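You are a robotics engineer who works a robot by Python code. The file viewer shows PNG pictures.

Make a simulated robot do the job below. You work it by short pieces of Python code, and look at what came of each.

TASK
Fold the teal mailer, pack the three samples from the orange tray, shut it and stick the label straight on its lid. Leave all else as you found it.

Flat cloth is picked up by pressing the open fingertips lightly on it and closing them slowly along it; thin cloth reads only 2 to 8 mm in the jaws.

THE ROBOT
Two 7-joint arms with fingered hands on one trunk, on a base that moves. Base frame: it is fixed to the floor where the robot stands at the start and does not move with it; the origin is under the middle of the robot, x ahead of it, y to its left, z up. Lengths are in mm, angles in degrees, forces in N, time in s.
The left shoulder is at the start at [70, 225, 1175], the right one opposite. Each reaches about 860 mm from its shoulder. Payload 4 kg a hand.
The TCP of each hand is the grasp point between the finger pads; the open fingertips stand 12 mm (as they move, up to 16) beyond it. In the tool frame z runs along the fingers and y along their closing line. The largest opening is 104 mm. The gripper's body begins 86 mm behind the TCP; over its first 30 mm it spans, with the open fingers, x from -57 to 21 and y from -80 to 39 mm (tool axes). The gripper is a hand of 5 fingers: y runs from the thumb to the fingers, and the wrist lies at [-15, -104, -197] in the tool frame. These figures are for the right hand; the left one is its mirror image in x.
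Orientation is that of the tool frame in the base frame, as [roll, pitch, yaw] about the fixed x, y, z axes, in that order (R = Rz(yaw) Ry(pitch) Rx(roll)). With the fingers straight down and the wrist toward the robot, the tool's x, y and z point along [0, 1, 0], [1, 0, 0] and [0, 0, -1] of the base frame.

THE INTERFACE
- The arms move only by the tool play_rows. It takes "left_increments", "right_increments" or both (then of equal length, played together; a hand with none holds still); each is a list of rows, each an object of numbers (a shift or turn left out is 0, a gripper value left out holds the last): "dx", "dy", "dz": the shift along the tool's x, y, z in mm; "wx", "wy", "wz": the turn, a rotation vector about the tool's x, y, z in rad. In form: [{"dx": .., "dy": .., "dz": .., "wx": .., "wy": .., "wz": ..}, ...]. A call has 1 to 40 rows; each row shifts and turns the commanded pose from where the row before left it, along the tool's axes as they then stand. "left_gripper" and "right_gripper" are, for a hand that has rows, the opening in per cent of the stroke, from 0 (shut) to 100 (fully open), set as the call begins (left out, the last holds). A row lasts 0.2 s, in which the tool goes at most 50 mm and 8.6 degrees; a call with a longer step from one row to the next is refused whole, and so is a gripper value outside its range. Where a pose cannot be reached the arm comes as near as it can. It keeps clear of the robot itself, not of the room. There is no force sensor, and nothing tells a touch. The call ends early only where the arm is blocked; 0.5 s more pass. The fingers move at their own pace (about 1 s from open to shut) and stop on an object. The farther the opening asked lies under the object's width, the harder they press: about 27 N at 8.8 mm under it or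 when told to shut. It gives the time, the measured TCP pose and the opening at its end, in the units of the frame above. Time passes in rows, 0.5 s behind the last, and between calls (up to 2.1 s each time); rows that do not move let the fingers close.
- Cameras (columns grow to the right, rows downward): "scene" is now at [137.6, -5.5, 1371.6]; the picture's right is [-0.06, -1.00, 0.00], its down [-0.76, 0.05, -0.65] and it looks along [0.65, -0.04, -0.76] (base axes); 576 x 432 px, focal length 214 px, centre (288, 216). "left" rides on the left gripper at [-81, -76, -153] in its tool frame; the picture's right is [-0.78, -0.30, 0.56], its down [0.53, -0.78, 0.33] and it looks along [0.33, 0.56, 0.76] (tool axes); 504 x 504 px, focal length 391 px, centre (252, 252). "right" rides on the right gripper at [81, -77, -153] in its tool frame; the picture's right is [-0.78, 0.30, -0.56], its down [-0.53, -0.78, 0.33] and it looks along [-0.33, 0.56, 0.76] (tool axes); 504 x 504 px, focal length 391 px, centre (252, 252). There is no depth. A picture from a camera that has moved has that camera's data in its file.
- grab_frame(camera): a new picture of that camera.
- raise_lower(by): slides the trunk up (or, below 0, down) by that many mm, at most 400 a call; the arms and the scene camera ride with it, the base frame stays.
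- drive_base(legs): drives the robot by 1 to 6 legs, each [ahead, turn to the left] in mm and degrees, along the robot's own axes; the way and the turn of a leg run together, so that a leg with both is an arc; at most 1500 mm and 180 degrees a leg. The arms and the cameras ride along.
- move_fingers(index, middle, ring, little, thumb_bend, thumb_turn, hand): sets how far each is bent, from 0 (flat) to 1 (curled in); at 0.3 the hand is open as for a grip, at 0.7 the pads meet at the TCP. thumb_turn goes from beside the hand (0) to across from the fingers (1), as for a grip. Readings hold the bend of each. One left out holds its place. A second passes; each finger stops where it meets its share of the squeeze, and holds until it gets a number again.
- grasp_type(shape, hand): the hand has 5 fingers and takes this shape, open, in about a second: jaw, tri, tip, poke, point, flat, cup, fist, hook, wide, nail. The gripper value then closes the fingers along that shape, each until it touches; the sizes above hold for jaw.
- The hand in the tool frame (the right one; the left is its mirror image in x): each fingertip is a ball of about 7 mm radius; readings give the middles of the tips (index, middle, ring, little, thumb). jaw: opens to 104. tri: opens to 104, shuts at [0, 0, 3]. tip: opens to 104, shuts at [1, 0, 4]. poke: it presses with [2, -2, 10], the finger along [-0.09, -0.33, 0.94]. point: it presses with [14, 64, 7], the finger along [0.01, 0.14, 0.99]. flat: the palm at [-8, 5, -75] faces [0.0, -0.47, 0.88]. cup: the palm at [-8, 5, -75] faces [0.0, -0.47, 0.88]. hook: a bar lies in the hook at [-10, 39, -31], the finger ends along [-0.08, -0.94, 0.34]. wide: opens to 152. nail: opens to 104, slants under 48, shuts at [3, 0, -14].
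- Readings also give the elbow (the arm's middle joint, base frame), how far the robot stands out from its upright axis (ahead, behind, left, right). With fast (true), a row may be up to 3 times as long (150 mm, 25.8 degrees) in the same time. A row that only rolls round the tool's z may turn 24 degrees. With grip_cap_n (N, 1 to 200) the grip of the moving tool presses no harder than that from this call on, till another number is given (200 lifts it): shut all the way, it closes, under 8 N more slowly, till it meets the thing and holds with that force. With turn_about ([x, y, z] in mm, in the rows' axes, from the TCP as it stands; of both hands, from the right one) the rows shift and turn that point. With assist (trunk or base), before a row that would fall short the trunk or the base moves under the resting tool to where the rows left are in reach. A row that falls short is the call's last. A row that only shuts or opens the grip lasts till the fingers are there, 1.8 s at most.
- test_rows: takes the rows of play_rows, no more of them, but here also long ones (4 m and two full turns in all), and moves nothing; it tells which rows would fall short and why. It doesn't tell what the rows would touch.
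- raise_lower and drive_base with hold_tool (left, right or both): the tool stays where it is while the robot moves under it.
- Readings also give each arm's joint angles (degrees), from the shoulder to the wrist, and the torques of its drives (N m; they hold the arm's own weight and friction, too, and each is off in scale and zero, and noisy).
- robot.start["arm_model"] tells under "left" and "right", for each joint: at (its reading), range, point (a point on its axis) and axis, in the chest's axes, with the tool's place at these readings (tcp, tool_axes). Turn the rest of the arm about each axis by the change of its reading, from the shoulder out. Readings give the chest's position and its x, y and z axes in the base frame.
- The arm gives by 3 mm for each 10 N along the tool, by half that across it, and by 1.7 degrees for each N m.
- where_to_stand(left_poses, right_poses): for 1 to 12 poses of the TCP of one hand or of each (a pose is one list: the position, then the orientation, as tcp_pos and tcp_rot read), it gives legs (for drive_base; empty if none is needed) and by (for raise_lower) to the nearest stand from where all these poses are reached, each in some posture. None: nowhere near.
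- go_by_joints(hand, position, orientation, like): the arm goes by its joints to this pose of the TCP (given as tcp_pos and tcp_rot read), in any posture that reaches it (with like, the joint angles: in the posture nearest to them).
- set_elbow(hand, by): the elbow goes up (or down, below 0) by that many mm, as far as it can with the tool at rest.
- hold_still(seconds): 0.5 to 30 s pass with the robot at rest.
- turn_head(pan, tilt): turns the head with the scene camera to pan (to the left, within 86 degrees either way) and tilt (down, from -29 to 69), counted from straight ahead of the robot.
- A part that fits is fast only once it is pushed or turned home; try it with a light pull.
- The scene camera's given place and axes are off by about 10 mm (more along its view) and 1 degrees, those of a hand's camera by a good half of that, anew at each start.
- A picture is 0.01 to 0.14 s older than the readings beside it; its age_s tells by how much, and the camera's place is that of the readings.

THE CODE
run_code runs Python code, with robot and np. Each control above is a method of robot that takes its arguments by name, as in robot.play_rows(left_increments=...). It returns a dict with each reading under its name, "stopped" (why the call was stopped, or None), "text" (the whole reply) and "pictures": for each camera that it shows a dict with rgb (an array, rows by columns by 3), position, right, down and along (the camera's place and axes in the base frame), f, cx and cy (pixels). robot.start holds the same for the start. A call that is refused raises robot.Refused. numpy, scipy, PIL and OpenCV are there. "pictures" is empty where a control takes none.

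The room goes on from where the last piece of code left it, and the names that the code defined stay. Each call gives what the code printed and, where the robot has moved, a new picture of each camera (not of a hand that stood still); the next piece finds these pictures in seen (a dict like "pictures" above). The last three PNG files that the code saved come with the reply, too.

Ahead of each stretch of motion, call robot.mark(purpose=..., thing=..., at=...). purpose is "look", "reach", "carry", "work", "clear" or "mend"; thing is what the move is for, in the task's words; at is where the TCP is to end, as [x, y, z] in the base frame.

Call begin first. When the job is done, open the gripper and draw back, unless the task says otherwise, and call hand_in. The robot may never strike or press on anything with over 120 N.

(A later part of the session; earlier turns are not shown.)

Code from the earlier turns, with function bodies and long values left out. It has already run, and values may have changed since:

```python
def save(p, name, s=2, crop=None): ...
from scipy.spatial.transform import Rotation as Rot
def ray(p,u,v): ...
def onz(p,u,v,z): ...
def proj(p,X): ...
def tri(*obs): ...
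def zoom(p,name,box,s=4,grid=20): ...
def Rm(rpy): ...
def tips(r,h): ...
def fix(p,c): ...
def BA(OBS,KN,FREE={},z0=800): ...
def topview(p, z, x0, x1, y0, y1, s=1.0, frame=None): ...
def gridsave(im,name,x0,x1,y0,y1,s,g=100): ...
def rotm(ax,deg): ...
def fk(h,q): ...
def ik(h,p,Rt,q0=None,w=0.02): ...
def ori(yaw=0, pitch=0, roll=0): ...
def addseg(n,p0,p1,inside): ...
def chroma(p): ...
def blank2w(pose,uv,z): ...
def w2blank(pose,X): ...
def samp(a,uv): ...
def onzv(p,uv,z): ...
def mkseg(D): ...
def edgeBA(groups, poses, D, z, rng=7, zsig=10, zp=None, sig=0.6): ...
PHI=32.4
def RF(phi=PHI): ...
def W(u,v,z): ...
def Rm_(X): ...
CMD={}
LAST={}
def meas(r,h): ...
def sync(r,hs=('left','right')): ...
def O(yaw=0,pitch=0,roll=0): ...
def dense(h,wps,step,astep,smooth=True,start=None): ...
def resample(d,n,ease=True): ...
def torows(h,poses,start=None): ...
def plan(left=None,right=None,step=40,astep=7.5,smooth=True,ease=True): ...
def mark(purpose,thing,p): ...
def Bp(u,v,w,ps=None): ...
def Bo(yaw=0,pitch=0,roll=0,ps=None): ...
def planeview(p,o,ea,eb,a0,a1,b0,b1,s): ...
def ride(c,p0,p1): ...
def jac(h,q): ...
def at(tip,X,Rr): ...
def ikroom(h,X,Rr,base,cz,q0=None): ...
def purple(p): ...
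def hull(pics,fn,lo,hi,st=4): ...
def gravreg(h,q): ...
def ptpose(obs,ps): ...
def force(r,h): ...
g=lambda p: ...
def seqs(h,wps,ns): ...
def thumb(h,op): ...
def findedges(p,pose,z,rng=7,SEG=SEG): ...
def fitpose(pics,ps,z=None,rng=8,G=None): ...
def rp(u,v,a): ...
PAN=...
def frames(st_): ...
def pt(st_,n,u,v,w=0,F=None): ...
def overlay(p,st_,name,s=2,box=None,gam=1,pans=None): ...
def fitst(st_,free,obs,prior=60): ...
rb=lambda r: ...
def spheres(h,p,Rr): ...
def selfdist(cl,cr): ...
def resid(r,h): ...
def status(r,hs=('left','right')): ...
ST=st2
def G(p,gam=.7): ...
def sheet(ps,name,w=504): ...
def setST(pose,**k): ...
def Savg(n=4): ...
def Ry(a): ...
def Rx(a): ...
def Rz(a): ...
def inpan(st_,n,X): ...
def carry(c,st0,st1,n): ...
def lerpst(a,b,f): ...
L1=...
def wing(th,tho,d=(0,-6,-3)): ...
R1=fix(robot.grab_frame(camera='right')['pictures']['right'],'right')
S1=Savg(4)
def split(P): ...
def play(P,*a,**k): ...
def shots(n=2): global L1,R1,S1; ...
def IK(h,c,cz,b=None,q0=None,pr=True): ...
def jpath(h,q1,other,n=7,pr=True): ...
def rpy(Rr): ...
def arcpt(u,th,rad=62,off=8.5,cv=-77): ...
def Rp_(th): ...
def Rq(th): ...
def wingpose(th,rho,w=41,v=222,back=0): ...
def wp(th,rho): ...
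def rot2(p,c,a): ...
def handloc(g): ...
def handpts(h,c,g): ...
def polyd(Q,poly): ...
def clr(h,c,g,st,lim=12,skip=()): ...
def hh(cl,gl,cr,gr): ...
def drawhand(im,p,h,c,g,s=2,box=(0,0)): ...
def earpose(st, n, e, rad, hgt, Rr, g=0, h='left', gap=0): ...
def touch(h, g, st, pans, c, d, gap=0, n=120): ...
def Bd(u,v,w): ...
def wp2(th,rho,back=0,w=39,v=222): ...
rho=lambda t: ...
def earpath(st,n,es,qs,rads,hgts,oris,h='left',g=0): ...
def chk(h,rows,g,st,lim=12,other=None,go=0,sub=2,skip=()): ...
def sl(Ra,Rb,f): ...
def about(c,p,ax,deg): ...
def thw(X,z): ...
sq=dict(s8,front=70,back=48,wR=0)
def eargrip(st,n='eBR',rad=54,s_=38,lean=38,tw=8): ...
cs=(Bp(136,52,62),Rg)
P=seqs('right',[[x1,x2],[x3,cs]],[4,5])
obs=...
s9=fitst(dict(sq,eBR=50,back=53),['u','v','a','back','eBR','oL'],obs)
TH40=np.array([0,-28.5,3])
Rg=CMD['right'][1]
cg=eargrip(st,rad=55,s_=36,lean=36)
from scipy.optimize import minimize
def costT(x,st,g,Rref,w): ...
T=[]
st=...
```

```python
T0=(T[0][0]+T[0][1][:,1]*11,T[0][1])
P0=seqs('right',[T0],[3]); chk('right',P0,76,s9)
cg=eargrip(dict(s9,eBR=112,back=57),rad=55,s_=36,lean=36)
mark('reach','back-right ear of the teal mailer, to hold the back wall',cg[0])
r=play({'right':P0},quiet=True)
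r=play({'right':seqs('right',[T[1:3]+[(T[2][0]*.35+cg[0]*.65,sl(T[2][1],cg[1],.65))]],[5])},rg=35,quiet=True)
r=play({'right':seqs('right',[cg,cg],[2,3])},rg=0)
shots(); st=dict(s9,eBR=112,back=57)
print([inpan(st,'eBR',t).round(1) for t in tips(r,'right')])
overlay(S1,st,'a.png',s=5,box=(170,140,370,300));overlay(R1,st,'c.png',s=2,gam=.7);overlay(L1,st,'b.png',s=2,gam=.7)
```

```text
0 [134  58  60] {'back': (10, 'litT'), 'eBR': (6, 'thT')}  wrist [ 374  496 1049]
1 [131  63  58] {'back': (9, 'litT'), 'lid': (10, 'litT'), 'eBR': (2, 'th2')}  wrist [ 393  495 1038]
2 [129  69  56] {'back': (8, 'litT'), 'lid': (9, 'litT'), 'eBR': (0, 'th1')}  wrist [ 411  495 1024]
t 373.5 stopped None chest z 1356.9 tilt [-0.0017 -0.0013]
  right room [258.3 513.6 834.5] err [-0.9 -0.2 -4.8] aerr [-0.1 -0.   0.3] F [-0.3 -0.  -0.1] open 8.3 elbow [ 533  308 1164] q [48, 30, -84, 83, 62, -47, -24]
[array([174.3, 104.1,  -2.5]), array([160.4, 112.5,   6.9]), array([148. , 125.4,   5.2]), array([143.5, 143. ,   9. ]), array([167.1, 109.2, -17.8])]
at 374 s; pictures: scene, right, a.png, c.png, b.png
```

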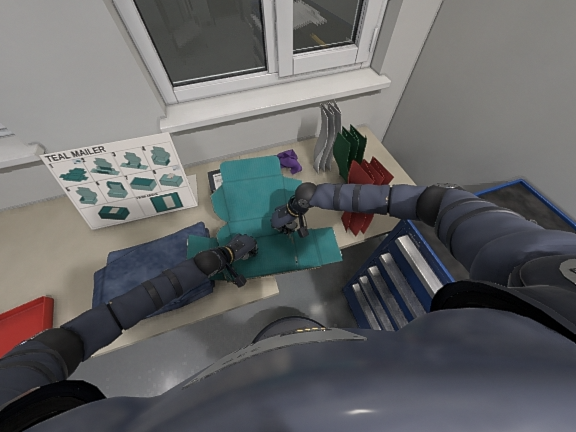

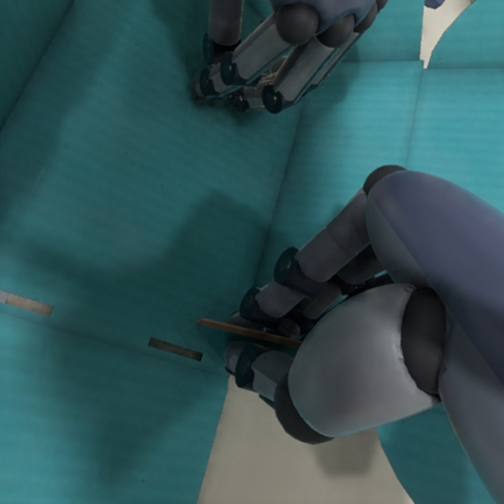

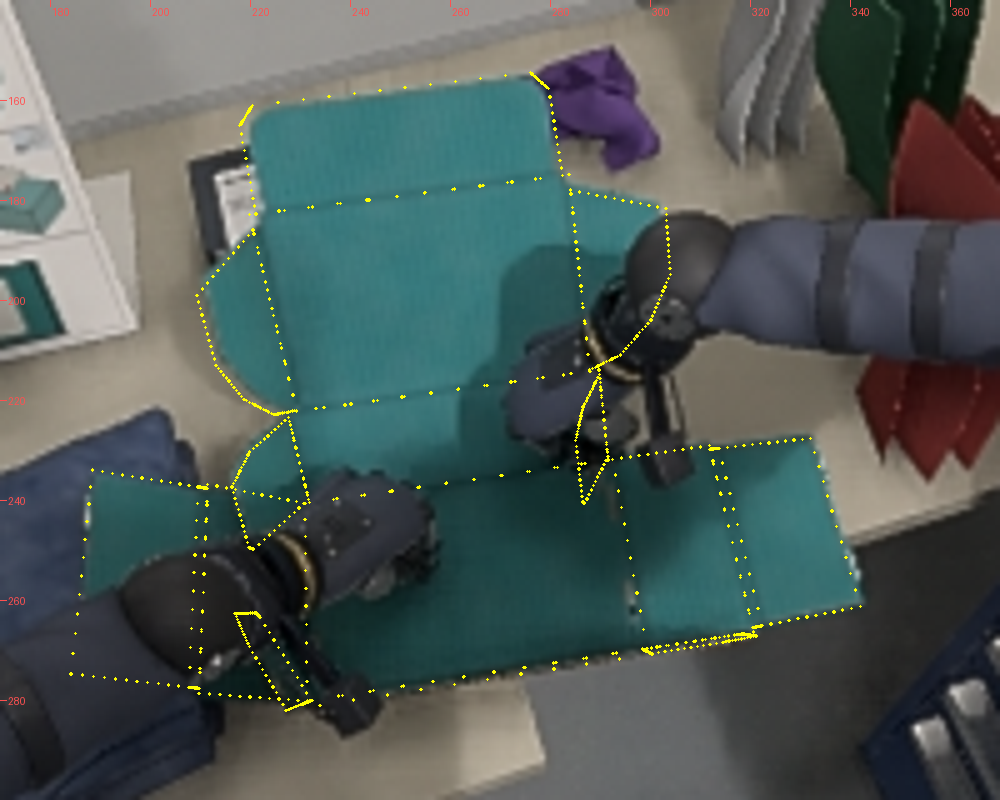

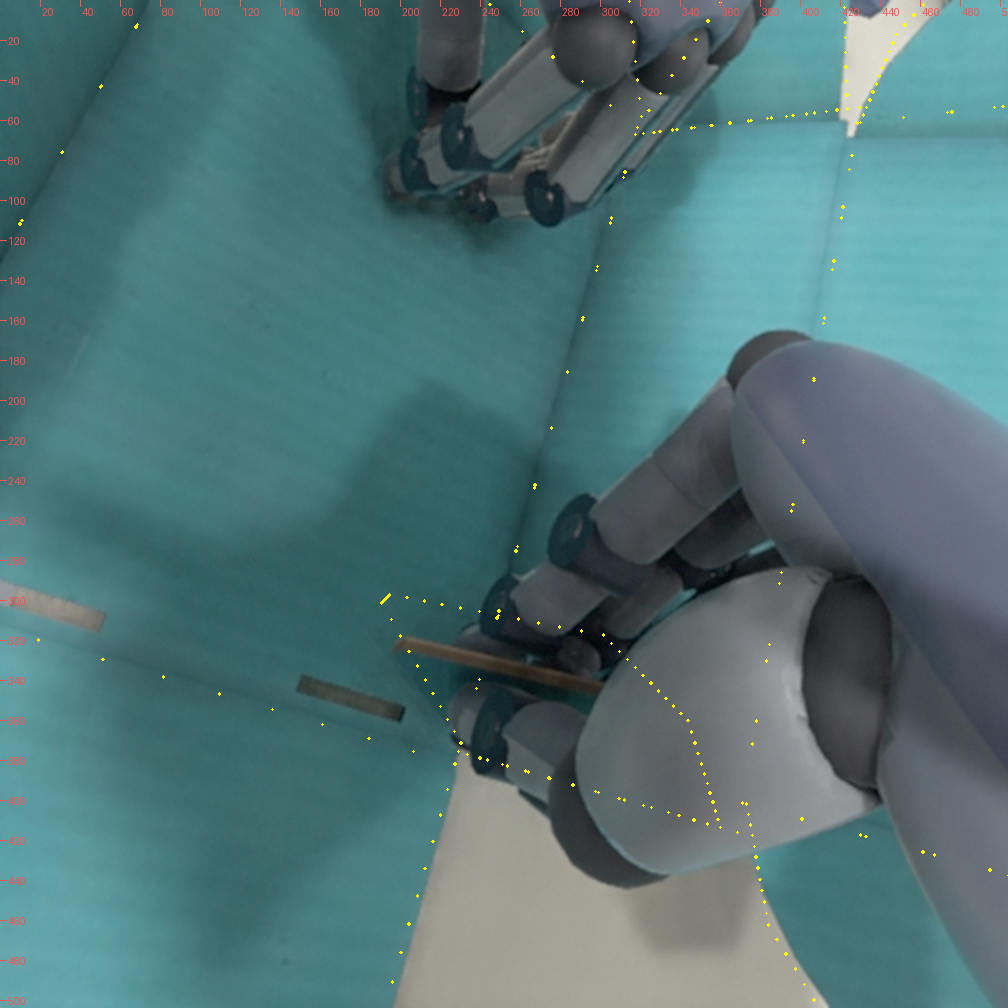

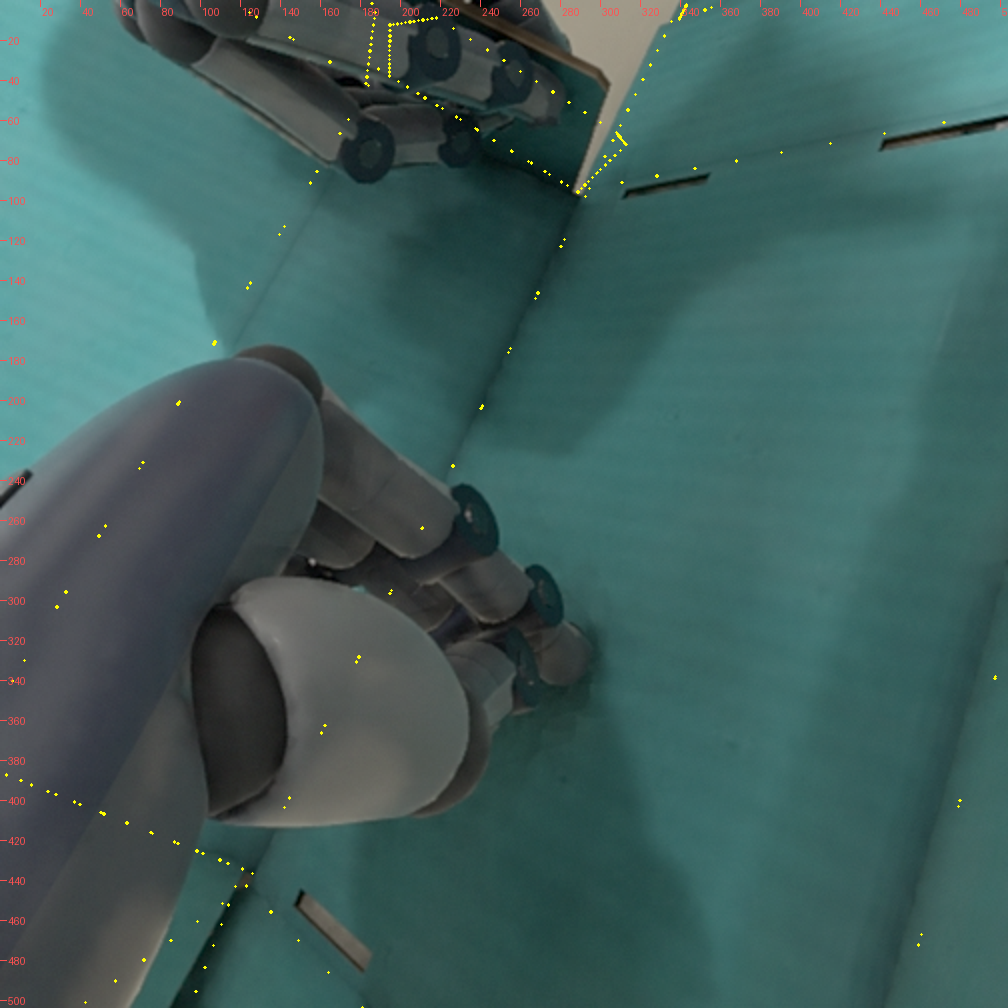

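```python
obs=[(R1,('eBR',190,84),(200,322)),(R1,('back',-117.5,156),(424,62)),(L1,('eBR',190,84),(302,38)),(L1,('eBR',186,80),(304,46)),(S1,('lid',110.5,308),(283,175.5))]
sg=fitst(dict(s9,eBR=105,back=53),['back','eBR'],obs)
cm=meas(LAST['r'],'right'); print(inpan(sg,'eBR',cm[0]).round(1))
way=[]
for f in (.25,.5,.75,1):
    st=dict(sg,back=sg['back']+(91-sg['back'])*f,eBR=sg['eBR']+(124-sg['eBR'])*f); c=carry(cm,sg,st,'eBR'); way.append(c)
    print(inpan(st,'base',c[0]).round(),clr('right',c,0,st,12),hh(CMD['left'],0,c,0),clr('left',meas(LAST['r'],'left'),0,st,15),Rm_(c[0]+c[1]@[-15,-104,-197]).round())
play(plan(right=way),test=True)
```

```text
{'back': 49.8, 'eBR': 103.3} res [ 1.7  0.3  5.2  3.5  0.7  0.5  4.2  0.2  0.1 -2. ]
[173.5 102.4   7.4]
[93. 46. 47.] {'eBR': (-8, 'thT')} (49, 'idx0', 'idx0') {'base': (-1, 'thT'), 'table': (1, 'thT')} [ 290.  451. 1041.]
[88. 40. 40.] {'eBR': (-8, 'thT')} (36, 'idx0', 'idx0') {'base': (-1, 'thT'), 'table': (1, 'thT')} [ 264.  409. 1023.]
[84. 36. 32.] {'back': (10, 'lit2'), 'lid': (12, 'lit1'), 'eBR': (-8, 'thT')} (25, 'idx0', 'idx0') {'base': (-1, 'thT'), 'table': (1, 'thT')} [240. 371. 996.]
[80. 34. 25.] {'base': (10, 'idxT'), 'back': (5, 'lit2'), 'lid': (7, 'lit1'), 'eBR': (-8, 'thT')} (18, 'idx0', 'idx0') {'base': (-1, 'thT'), 'back': (12, 'lit1'), 'table': (1, 'thT')} [217. 341. 963.]
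8 rows: every row is in reach
right fingertips at the last pose, as now bent (base frame): [[543.0, 65.0, 798.0], [556.0, 63.0, 811.0], [566.0, 61.0, 822.0], [570.0, 64.0, 841.0], [544.0, 52.0, 803.0]]
at 374 s; pictures: scene
```

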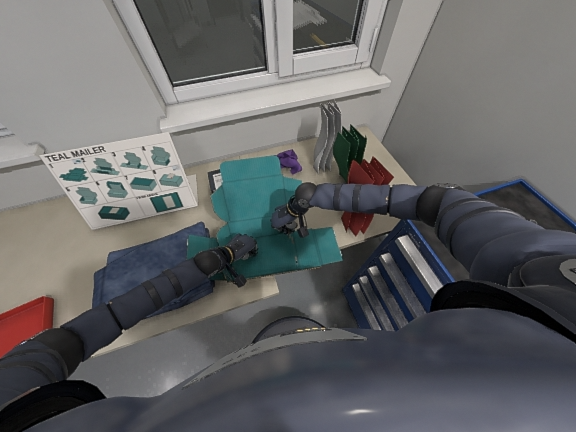

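```python
cb=((cm[0]+CMD['right'][0])/2,CMD['right'][1])
way=[carry(cb,sg,dict(sg,back=sg['back']+(91-sg['back'])*f,eBR=sg['eBR']+(123-sg['eBR'])*f),'eBR') for f in (.25,.5,.75,1)]
mark('work','back wall of the teal mailer',way[-1][0])
r=play({'right':[CMD['right']]+seqs('right',[way],[9])}); status(r,['left'])
shots(); st=dict(sg,back=91,eBR=123)
overlay(S1,st,'a.png',s=5,box=(170,140,370,300));overlay(R1,st,'c.png',s=2,gam=.7);overlay(L1,st,'b.png',s=2,gam=.7)
```

```text
t 376.4 stopped None chest z 1356.6 tilt [-0.002  -0.0012]
  right room [237.2 495.1 805.7] err [-1.3 -0.6 -1.9] aerr [0.2 0.1 0.3] F [-1.5  2.2  2.5] open 0.0 elbow [ 483  218 1069] q [24, 22, -82, 88, -29, -60, 31]
t 376.4 stopped None chest z 1356.6 tilt [-0.002  -0.0012]
  left room [116.4 487.8 791.9] err [ 5.4  1.  10.9] aerr [ 0.7 -1.2  0. ] F [ 1.6  2.6 17.9] open 0.0 elbow [-240  278 1106] q [25, 35, -72, 88, 24, -22, 18]
at 376 s; pictures: scene, right, a.png, c.png, b.png
```

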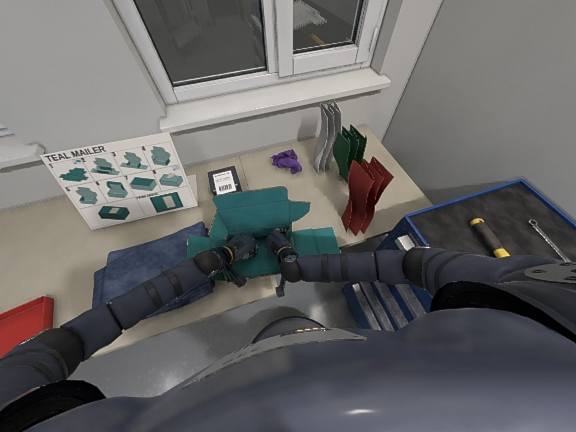

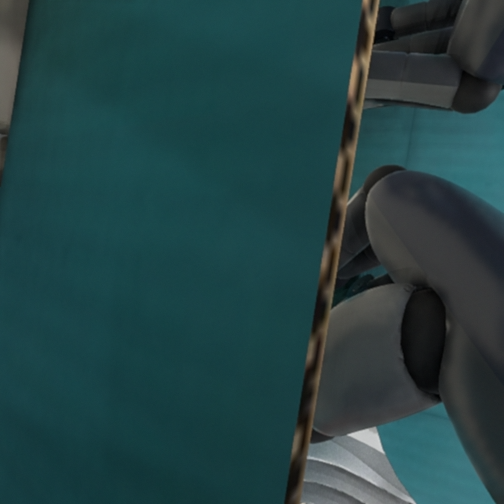

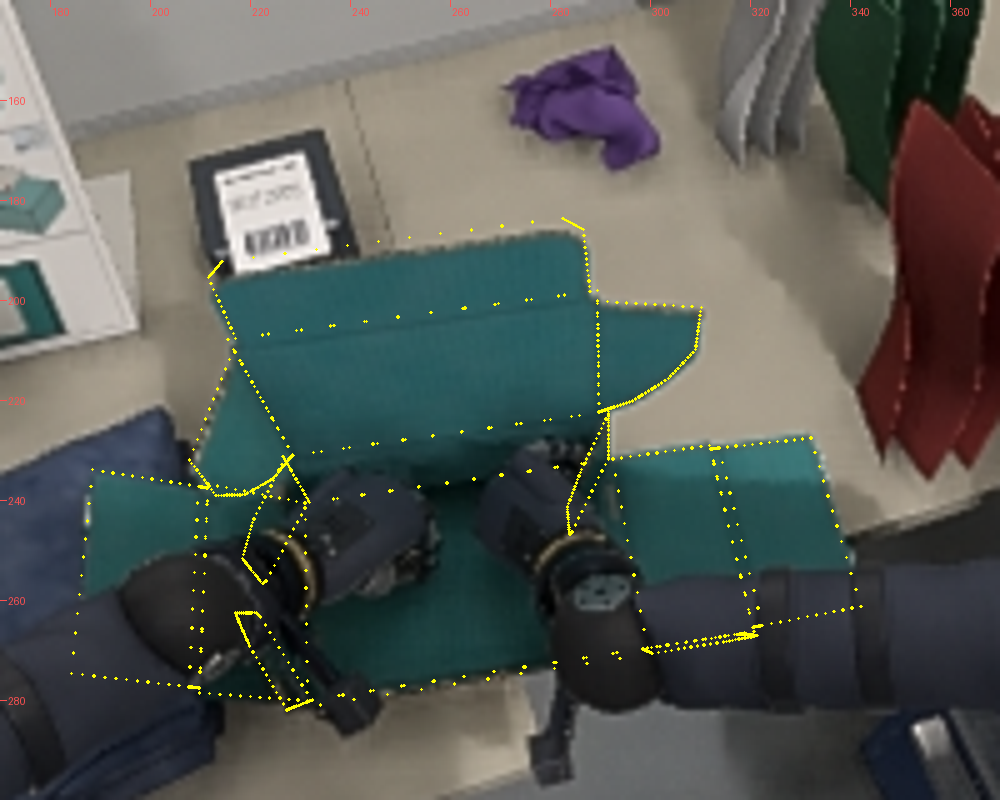

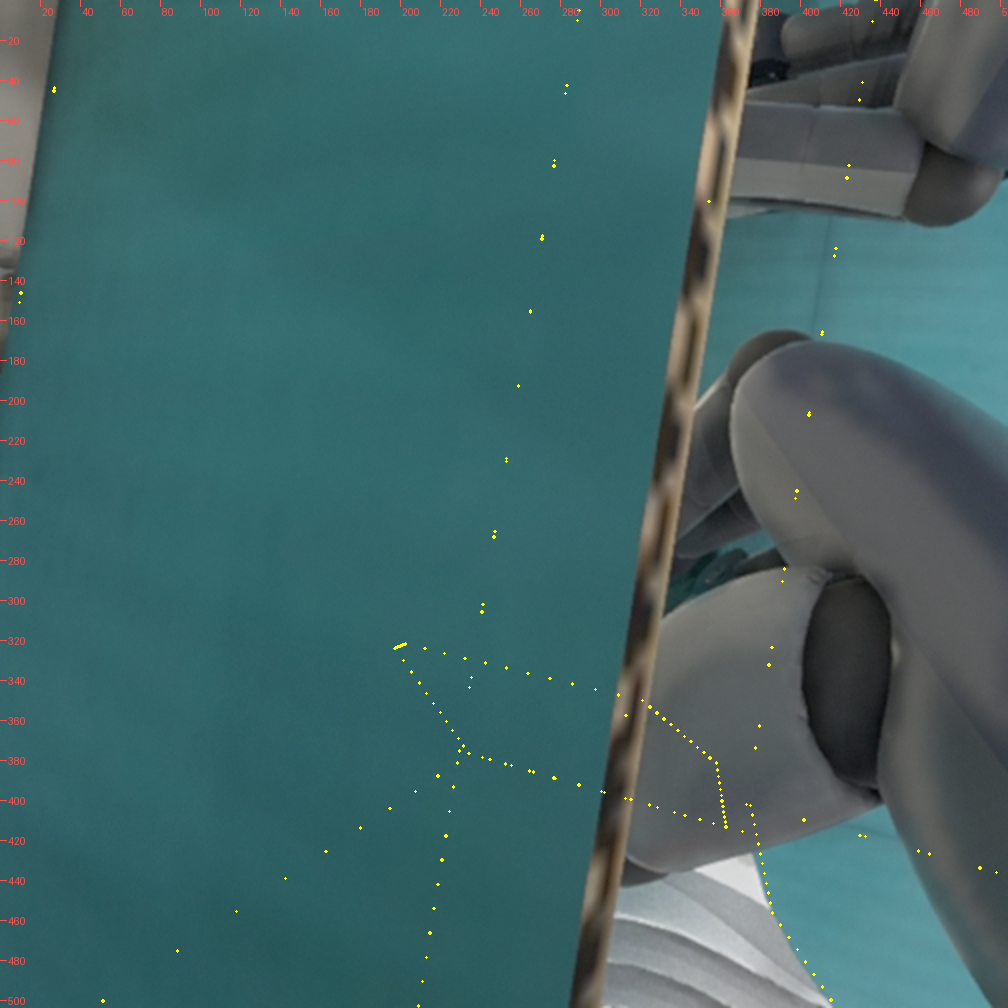

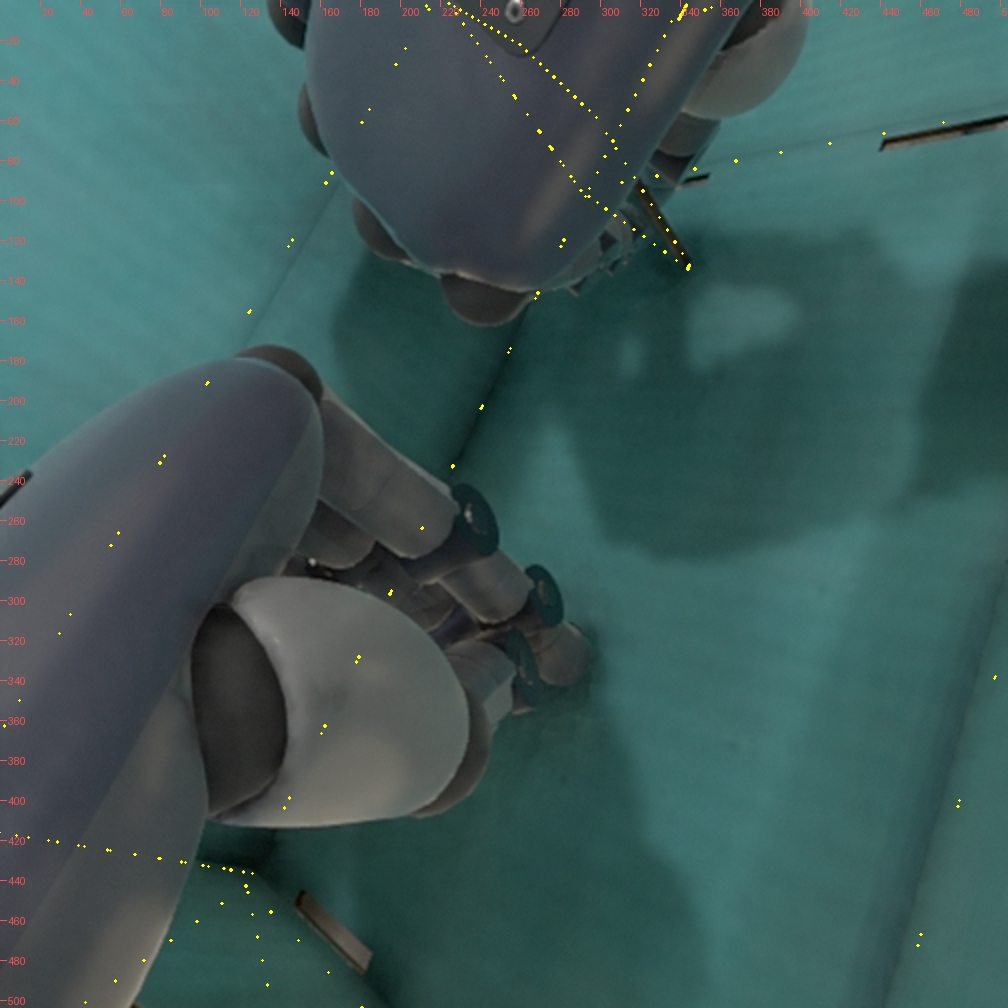

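```python
sU=dict(sg,back=92.5,eBR=123,front=70,wL=60,oL=42,eBL=60,eFL=62)
print('R cam',inpan(sU,'base',CMD['right'][0]+CMD['right'][1]@[81,-77,-153]).round())
def pushpose(st,n,loc,Rr,side=1,h='left',g=0,gap=0):
    F=frames(st); nrm=-side*F[n][0][:,2]
    c=(pt(st,n,*loc,F=F)-45*nrm,Rr)
    return touch(h,g,st,[n],c,nrm,gap)
Wp=[]
for w,yaw in ((60,-42),(40,-42),(20,-44),(0,-46),(-14,-48)):
    st=dict(sU,wL=w); Rr=Bo(yaw,30); F=frames(st)
    LT=np.array([42,20,-25.])   # little finger's middle joint
    X=pt(st,'wL',-110.5-48,246,45,F=F); c=touch('left',0,st,['wL'],(X-Rr@LT,Rr),-F['wL'][0][:,2]); Wp.append(c)
    print(w,inpan(st,'base',c[0]).round(),clr('left',c,0,st),hh(c,0,CMD['right'],0))
up1=(Bp(-45,-5,70),Bo(-45,12)); pre=(Wp[0][0]+Bd(14,-8,0),Wp[0][1])
chk('left',plan(left=[up1,pre,Wp[0]])['left'],0,sU,other=CMD['right'])
```

```text
R cam [  46. -145.   85.]
60 [-96.  -9. 135.] {'wL': (0, 'lit0')} (104, 'idx2', 'palm')
40 [-112.   -1.  135.] {'wL': (0, 'lit1')} (118, 'idxT', 'idx0')
20 [-124.    9.  136.] {'wL': (0, 'lit1')} (129, 'idxT', 'idx0')
0 [-133.   22.  137.] {'wL': (0, 'lit1')} (138, 'idxT', 'idx0')
-14 [-136.   32.  137.] {'wL': (0, 'lit1')} (142, 'idx2', 'mid0')
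0 [-44   1  17] {'base': (-3, 'thT'), 'table': (-1, 'thT')} (18, 'idx0', 'idx0') wrist [ -7 419 976]
1 [-45  -3  53] {} (20, 'idx1', 'idx0') wrist [ -14  412 1008]
2 [-54  -8  84] {} (39, 'idx2', 'idx0') wrist [ -34  399 1026]
3 [-68 -13 110] {} (66, 'idx2', 'palm') wrist [ -61  383 1031]
4 [-85 -13 129] {'wL': (9, 'lit0')} (91, 'idx2', 'palm') wrist [ -89  373 1029]
5 [-96  -9 135] {'wL': (0, 'lit0')} (104, 'idx2', 'palm') wrist [-100  378 1035]
at 376 s; pictures: none, as the robot has not moved
```

```python
cRp=(CMD['right'][0]+[0,0,-8],CMD['right'][1])
mark('work','hold the teal mailer down by its back-right ear',cRp[0])
r=play({'right':seqs('right',[cRp],[2])})
P=plan(left=[up1,pre,Wp[0]])['left']; P=P+seqs_from('left',Wp[0],[Wp[1:]],[5]) if 'seqs_from' in globals() else P
k=CMD['left']; CMD['left']=Wp[0]; P2=seqs('left',[Wp[1:],Wp[-1]],[5,2]); CMD['left']=k
t=play({'left':P+P2},test=True); assert 'short' not in t['text']
mark('work','left lid wing, opened out of the way',Wp[-1][0])
r=play({'left':P+P2}); status(r,['right'])
shots(); st=dict(sU,wL=0)
overlay(S1,st,'a.png',s=5,box=(170,140,370,300));overlay(L1,st,'b.png',s=2,gam=.7)
```

```text
t 377.1 stopped None chest z 1357.0 tilt [-0.0028 -0.0017]
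  right room [235.8 497.3 804.4] err [-2.7  1.6  4.8] aerr [0.6 0.2 0.1] F [ 0.5  1.2 14. ] open 0.0 elbow [ 480  218 1071] q [24, 21, -82, 88, -30, -60, 31]
13 rows: every row is in reach
left fingertips at the last pose, as now bent (base frame): [[460.0, 257.0, 916.0], [469.0, 274.0, 917.0], [476.0, 288.0, 920.0], [478.0, 302.0, 932.0], [465.0, 264.0, 921.0]]
t 380.6 stopped None chest z 1357.5 tilt [-0.0017 -0.0005]
  left room [ 24.2 531.1 917.9] err [-0.3 -0.2 -0.2] aerr [0.2 0.1 0.4] F [-5.  -3.6  3.7] open 0.0 elbow [-341  266 1199] q [32, 59, -75, 99, 17, 8, 33]
t 380.6 stopped None chest z 1357.5 tilt [-0.0017 -0.0005]
  right room [234.3 497.8 805. ] err [-4.2  2.1  5.4] aerr [0.5 0.2 0.2] F [-0.4  1.4 13.2] open 1.3 elbow [ 480  218 1071] q [24, 21, -82, 88, -29, -60, 31]
at 381 s; pictures: scene, right, left, a.png, b.png
```

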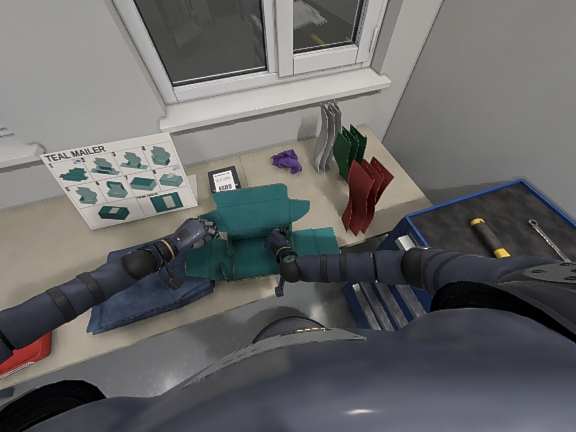

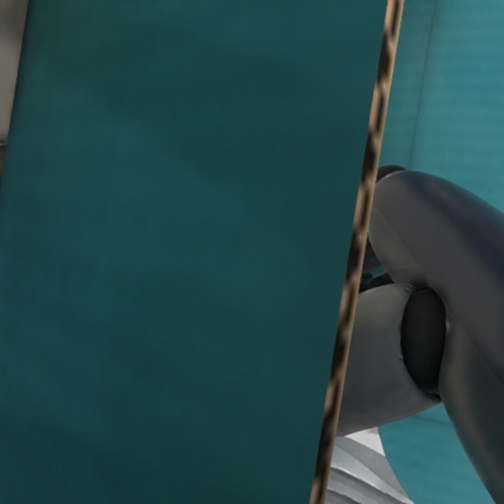

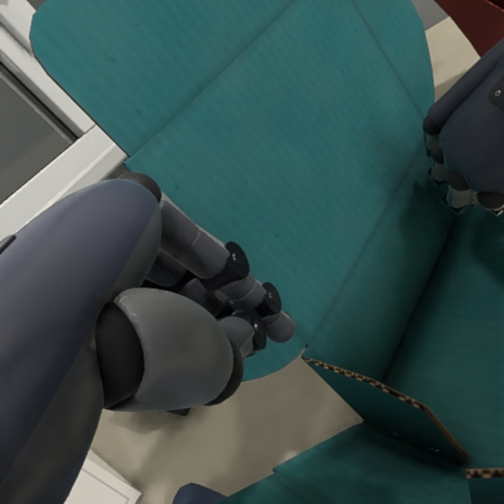

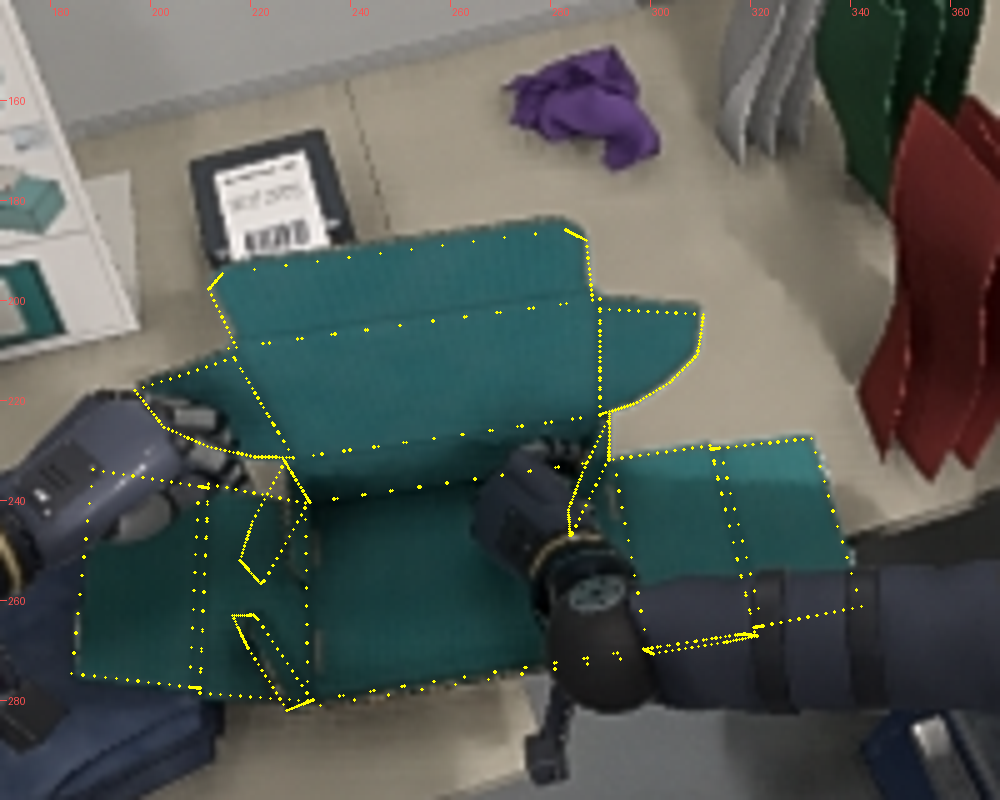

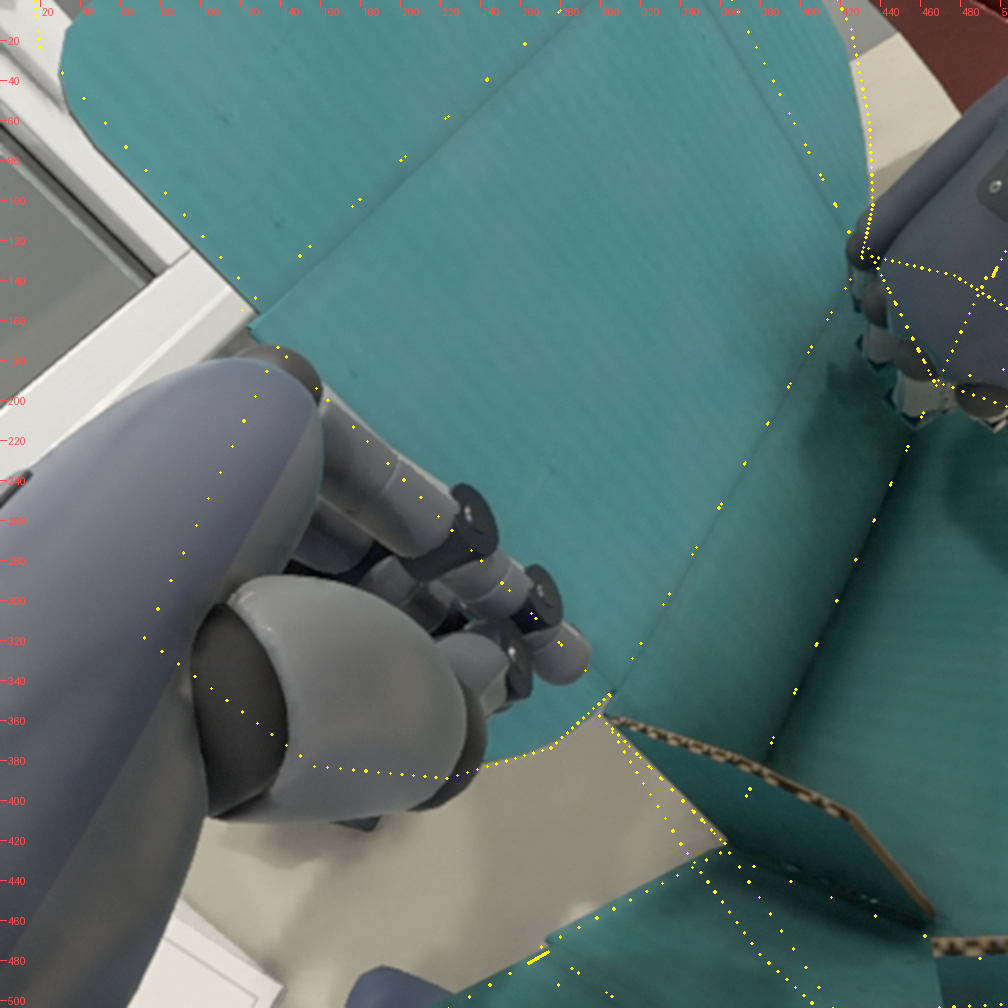

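```python
more=(CMD['left'][0]+Bd(-2,24,0),CMD['left'][1])
A0=(Bp(-268,-16,92),Bo(-90,54)); m1=(Bp(-175,8,142),sl(more[1],A0[1],.3)); m2=(Bp(-255,-14,140),sl(more[1],A0[1],.8))
P=seqs('left',[more,more],[3,2]); k=CMD['left']; CMD['left']=more; P2=plan(left=[m1,m2,A0])['left']; chk('left',P2,30,dict(sU,wL=10,eBL=88)); CMD['left']=k
t=play({'left':P+P2},test=True); assert 'short' not in t['text']
mark('work','left lid wing, opened out of the way',more[0])
r=play({'left':P})
mark('reach','left side panel of the teal mailer',A0[0])
r=play({'left':P2},lg=30); status(r,['right'])
shots(); st=dict(sU,wL=0,eBL=88)
overlay(S1,st,'a.png',s=5,box=(170,140,370,300));overlay(L1,st,'b.png',s=2,gam=.7)
```

```text
0 [-146   46  138] {'lid': (-2, 'idx2'), 'wL': (-11, 'mid0')}  wrist [-157  465 1033]
1 [-164   23  140] {'wL': (-9, 'ring0')}  wrist [-193  463 1023]
2 [-184    7  142] {'wL': (-3, 'lit2')}  wrist [-227  469 1012]
3 [-207   -1  141] {}  wrist [-259  486  998]
4 [-230   -7  141] {'iL': (8, 'thT')}  wrist [-289  505  985]
5 [-251  -13  133] {'iL': (10, 'thT')}  wrist [-313  524  965]
6 [-264  -15  108] {'iL': (8, 'idxT')}  wrist [-325  546  926]
7 [-268  -16   92] {'iL': (0, 'idxT')}  wrist [-329  556  905]
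13 rows: left hand would fall short: row 13 (row 13: the arm is stretched; short by 17.0 mm and 3.0 degrees; the last pose is in reach with the trunk moved by -150.0 mm; with assist the robot looks for a place from which the rows are in reach)
left fingertips at the last pose, as now bent (base frame): [[359.0, 363.0, 871.0], [379.0, 368.0, 873.0], [392.0, 375.0, 877.0], [401.0, 389.0, 885.0], [368.0, 365.0, 882.0]]
Traceback (most recent call last):
  File "code204", line 4, in <module>
    t=play({'left':P+P2},test=True); assert 'short' not in t['text']
                                            ^^^^^^^^^^^^^^^^^^^^^^^^
AssertionError
at 381 s; pictures: scene
```

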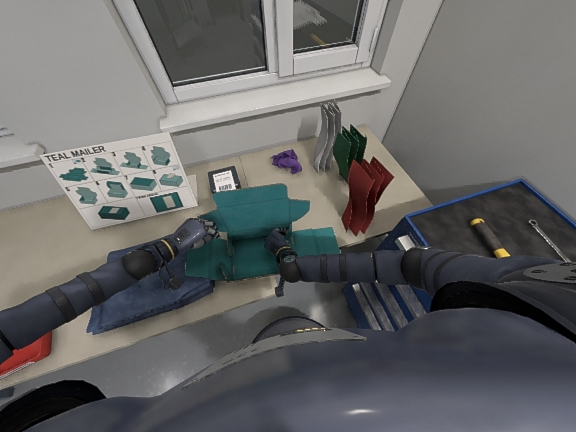

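```python
A0=(Bp(-273,-34,94),Bo(-74,48)); m1=(Bp(-170,0,144),sl(more[1],A0[1],.3)); m2=(Bp(-258,-30,146),sl(more[1],A0[1],.8))
k=CMD['left']; CMD['left']=more; P2=plan(left=[m1,m2,A0])['left']; chk('left',P2,30,dict(sU,wL=5,eBL=88)); CMD['left']=k
t=play({'left':P+P2},test=True); assert 'short' not in t['text']
mark('work','left lid wing, opened out of the way',more[0])
r=play({'left':P})
mark('reach','left side panel of the teal mailer',A0[0])
r=play({'left':P2},lg=30); status(r,['right'])
shots(); st=dict(sU,wL=0,eBL=88)
overlay(S1,st,'a.png',s=5,box=(170,140,370,300));overlay(L1,st,'b.png',s=2,gam=.7)
```

```text
0 [-146   42  139] {'lid': (-1, 'idx2'), 'wL': (-12, 'mid0')}  wrist [-156  459 1034]
1 [-165   13  142] {'wL': (-8, 'ring2')}  wrist [-191  444 1027]
2 [-192   -7  144] {'wL': (11, 'lit2')}  wrist [-232  443 1018]
3 [-226  -19  145] {}  wrist [-276  452 1006]
4 [-254  -28  137] {}  wrist [-313  463  985]
5 [-269  -33  110] {'iL': (8, 'idxT')}  wrist [-332  473  949]
6 [-273  -34   94] {'iL': (3, 'idxT')}  wrist [-338  478  930]
12 rows: every row is in reach
left fingertips at the last pose, as now bent (base frame): [[342.0, 359.0, 873.0], [359.0, 369.0, 875.0], [370.0, 380.0, 878.0], [376.0, 395.0, 887.0], [350.0, 363.0, 883.0]]
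t 381.8 stopped None chest z 1357.5 tilt [-0.0017 -0.0005]
  left room [ 26.5 554.6 918.6] err [ 0.1 -0.6  0.5] aerr [0.2 0.1 0.4] F [-2.4 -1.   1.9] open 0.0 elbow [-334  289 1202] q [38, 57, -80, 95, 17, 9, 37]
t 383.7 stopped None chest z 1357.5 tilt [-0.0017 -0.0006]
  left room [-122.3  489.   874. ] err [-1.1  0.7 -1. ] aerr [ 0.1 -0.1  0.4] F [-2.   0.1  0.7] open 30.3 elbow [-308  291 1174] q [35, 50, -86, 46, 4, 84, 38]
t 383.7 stopped None chest z 1357.5 tilt [-0.0017 -0.0006]
  right room [234.5 497.6 805. ] err [-3.9  1.9  5.4] aerr [0.4 0.3 0.2] F [ 0.2  0.3 14.3] open 0.0 elbow [ 480  218 1071] q [24, 21, -82, 88, -29, -60, 31]
at 384 s; pictures: scene, left, a.png, b.png
```

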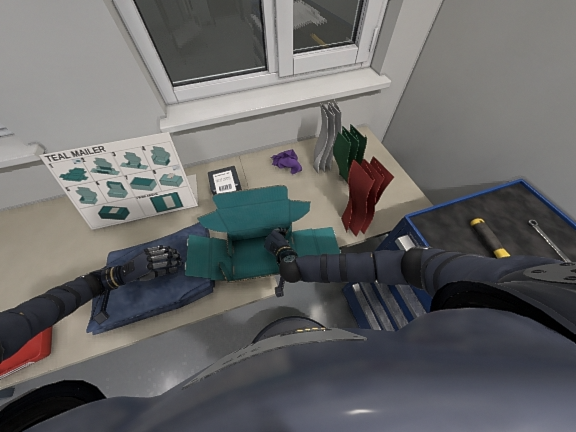

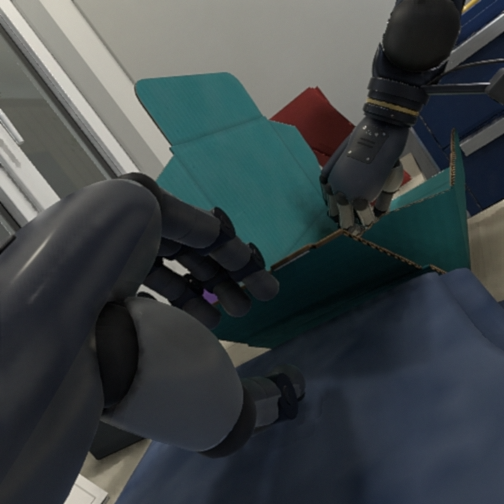

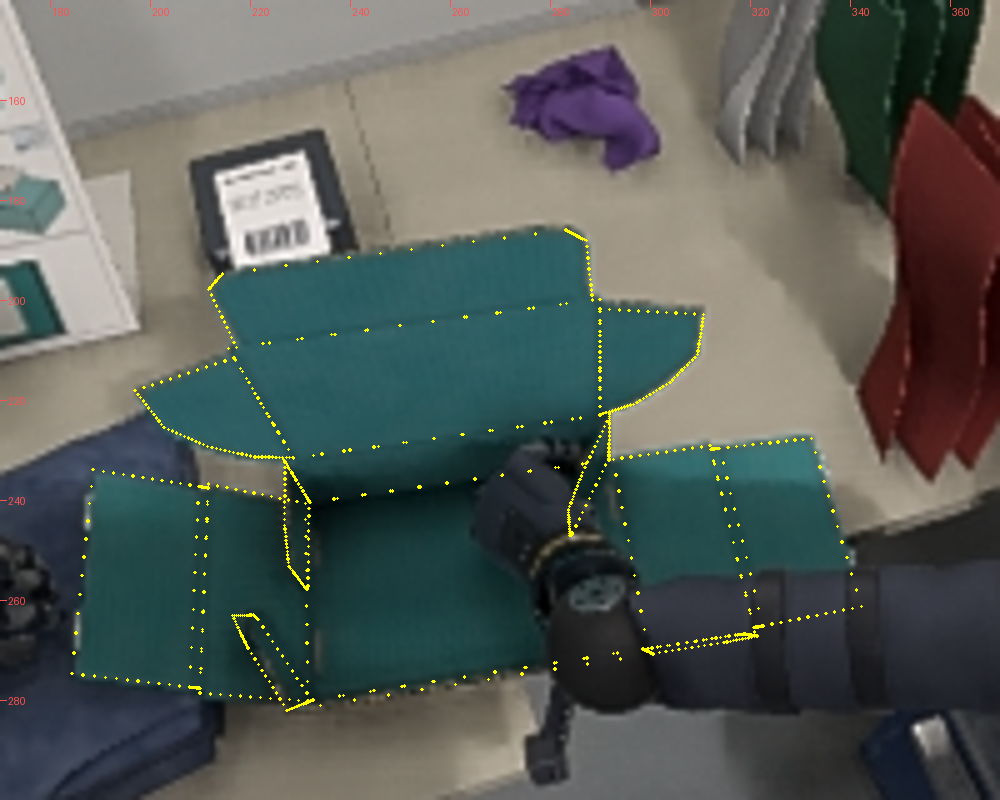

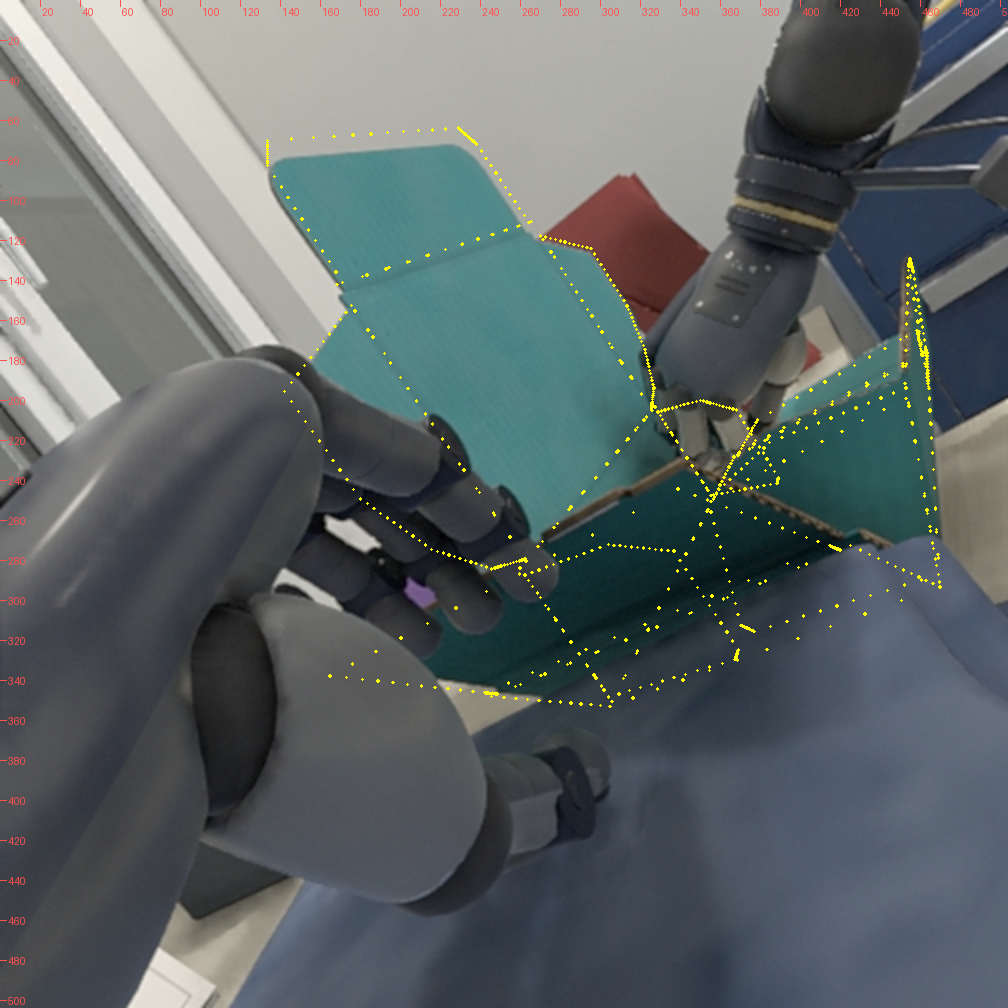

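```python
sU.update(wL=0,eBL=90,lid=-2)
r=LAST['r']; print(r['left_fingertips'],[inpan(sU,'base',t).round() for t in tips(r,'left')])
def FT(g): return np.array([-6,7+.52*g,4+2*np.sin(np.pi*g/100)])
def TT(g): return np.array([0,-8-.52*g,3+1.5*np.sin(np.pi*g/100)])
def stroll(st,o,phi,side='L'):
    s=dict(st); s['o'+side]=o; s['t'+side]=phi/2; s['i'+side]=phi/2
    if o>55: s['eF'+side]=max(s.get('eF'+side,0),min(90,o+8))
    return s
A=[]
for o,g,yaw,pit,dh,v in ((42,30,-74,46,9,-38),(52,30,-76,47,16,-36),(66,30,-80,48,30,-32),(80,66,-84,48,24,-26),(91,66,-88,48,22,-22)):
    st=stroll(sU,o,0); e=inpan(st,'base',pt(st,'iL',-280,0,-3)); Rr=Bo(yaw,pit)
    c=touch('left',g,st,['iL'],at(FT(g),Bp(e[0]-40,v,e[2]-dh),Rr),Bd(1,0,0)); A.append((c,g,st))
for phi,pit,rho in ((30,48,58),(60,47,57),(90,32,57)):
    st=stroll(sU,91,phi); Rr=Bo(-90,pit); nrm=frames(st)['iL'][0][:,2]
    c=touch('left',66,st,['iL'],at(FT(66),pt(st,'iL',-206-rho,-22,-25),Rr),nrm); A.append((c,66,st))
for c,g,st in A:
    print(st['oL'],st['tL']*2,'tcp',inpan(st,'base',c[0]).round(),'thumb',inpan(st,'base',c[0]+c[1]@TT(g)).round(),'idx',inpan(st,'base',c[0]+c[1]@FT(g)).round(),clr('left',c,g,st),hh(c,g,CMD['right'],0)[0],Rm_(c[0]+c[1]@[15,-104,-197]).round())
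Aw=[a[0] for a in A]
play({'left':seqs('left',[Aw[0],Aw[1:3],Aw[3:]],[2,3,11])},test=True)
```

```text
[[-5.6, 22.5, 3.7], [11.0, 23.3, 4.5], [28.0, 23.1, 0.1], [41.9, 24.6, -11.8], [-0.4, -23.7, 3.2]] [array([-256.,  -34.,  107.]), array([-259.,  -18.,  107.]), array([-267.,   -2.,  110.]), array([-279.,    9.,  119.]), array([-287.,  -38.,   73.])]
42 0.0 tcp [-271.  -38.   83.] thumb [-284.  -41.   63.] idx [-251.  -38.   95.] {'iL': (0, 'idx2')} 256 [-334.  475.  926.]
52 0.0 tcp [-251.  -35.   95.] thumb [-264.  -38.   75.] idx [-231.  -36.  107.] {'iL': (0, 'idx2')} 237 [-315.  481.  934.]
66 0.0 tcp [-214.  -29.  101.] thumb [-227.  -32.   81.] idx [-194.  -32.  114.] {'iL': (0, 'idx2')} 203 [-279.  496.  937.]
80 0.0 tcp [-188.  -23.  105.] thumb [-213.  -26.   71.] idx [-156.  -26.  132.] {'iL': (0, 'idxT')} 169 [-251.  513.  941.]
91 0.0 tcp [-162.  -17.  110.] thumb [-187.  -18.   76.] idx [-130.  -22.  137.] {'iL': (0, 'idxT')} 146 [-222.  530.  946.]
91 30.0 tcp [-130.  -16.  114.] thumb [-155.  -16.   79.] idx [-98. -22. 141.] {'iL': (0, 'idxT')} 118 [-188.  533.  949.]
91 60.0 tcp [-104.  -16.   96.] thumb [-130.  -16.   62.] idx [-72. -22. 122.] {'eFL': (5, 'thT'), 'oL': (1, 'thT'), 'tL': (10, 'th2'), 'iL': (0, 'idxT')} 87 [-162.  528.  935.]
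91 90.0 tcp [-95. -16.  77.] thumb [-129.  -16.   51.] idx [-57. -22.  94.] {'eFL': (2, 'thT'), 'oL': (-1, 'thT'), 'iL': (0, 'idxT')} 63 [-131.  523.  970.]
16 rows: every row is in reach
left fingertips at the last pose, as now bent (base frame): [[435.0, 186.0, 866.0], [451.0, 192.0, 866.0], [466.0, 201.0, 870.0], [477.0, 211.0, 881.0], [426.0, 225.0, 842.0]]
at 384 s; pictures: scene
```

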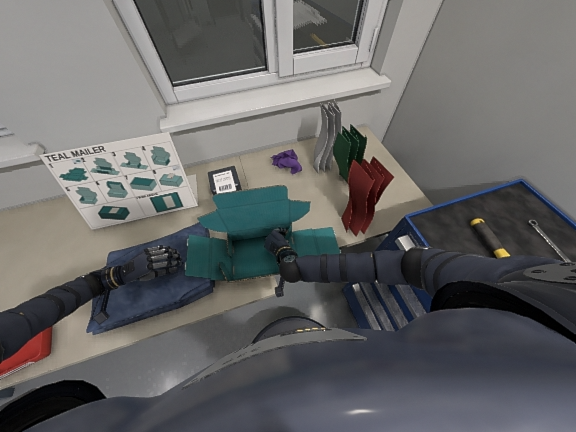

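```python
mark('work','left side wall of the teal mailer',Aw[6][0])
r=play({'left':seqs('left',[Aw[0],Aw[1:3]],[1,3])},quiet=True)
r=play({'left':seqs('left',[Aw[3:7]],[7])},lg=66); status(r,['right'])
shots(); st=A[6][2]
overlay(S1,st,'a.png',s=5,box=(170,140,370,300));overlay(L1,st,'b.png',s=2,gam=.7)
```

```text
t 386.9 stopped None chest z 1357.1 tilt [-0.0055  0.0009]
  left room [ 30.7 478.  885.3] err [-17.3  -0.5   8.5] aerr [ 0.5 -2.3  0.3] F [-27.3  -3.5  14.8] open 68.3 elbow [-261  331 1160] q [41, 40, -89, 56, -6, 74, 43]
t 386.9 stopped None chest z 1357.1 tilt [-0.0055  0.0009]
  right room [241.1 498.5 808.1] err [2.7 2.8 8.5] aerr [ 1.  -0.6 -0.4] F [14.8 -0.7 26.6] open 0.0 elbow [ 485  218 1074] q [24, 22, -82, 88, -29, -60, 31]
at 387 s; pictures: scene, right, left, a.png, b.png
```

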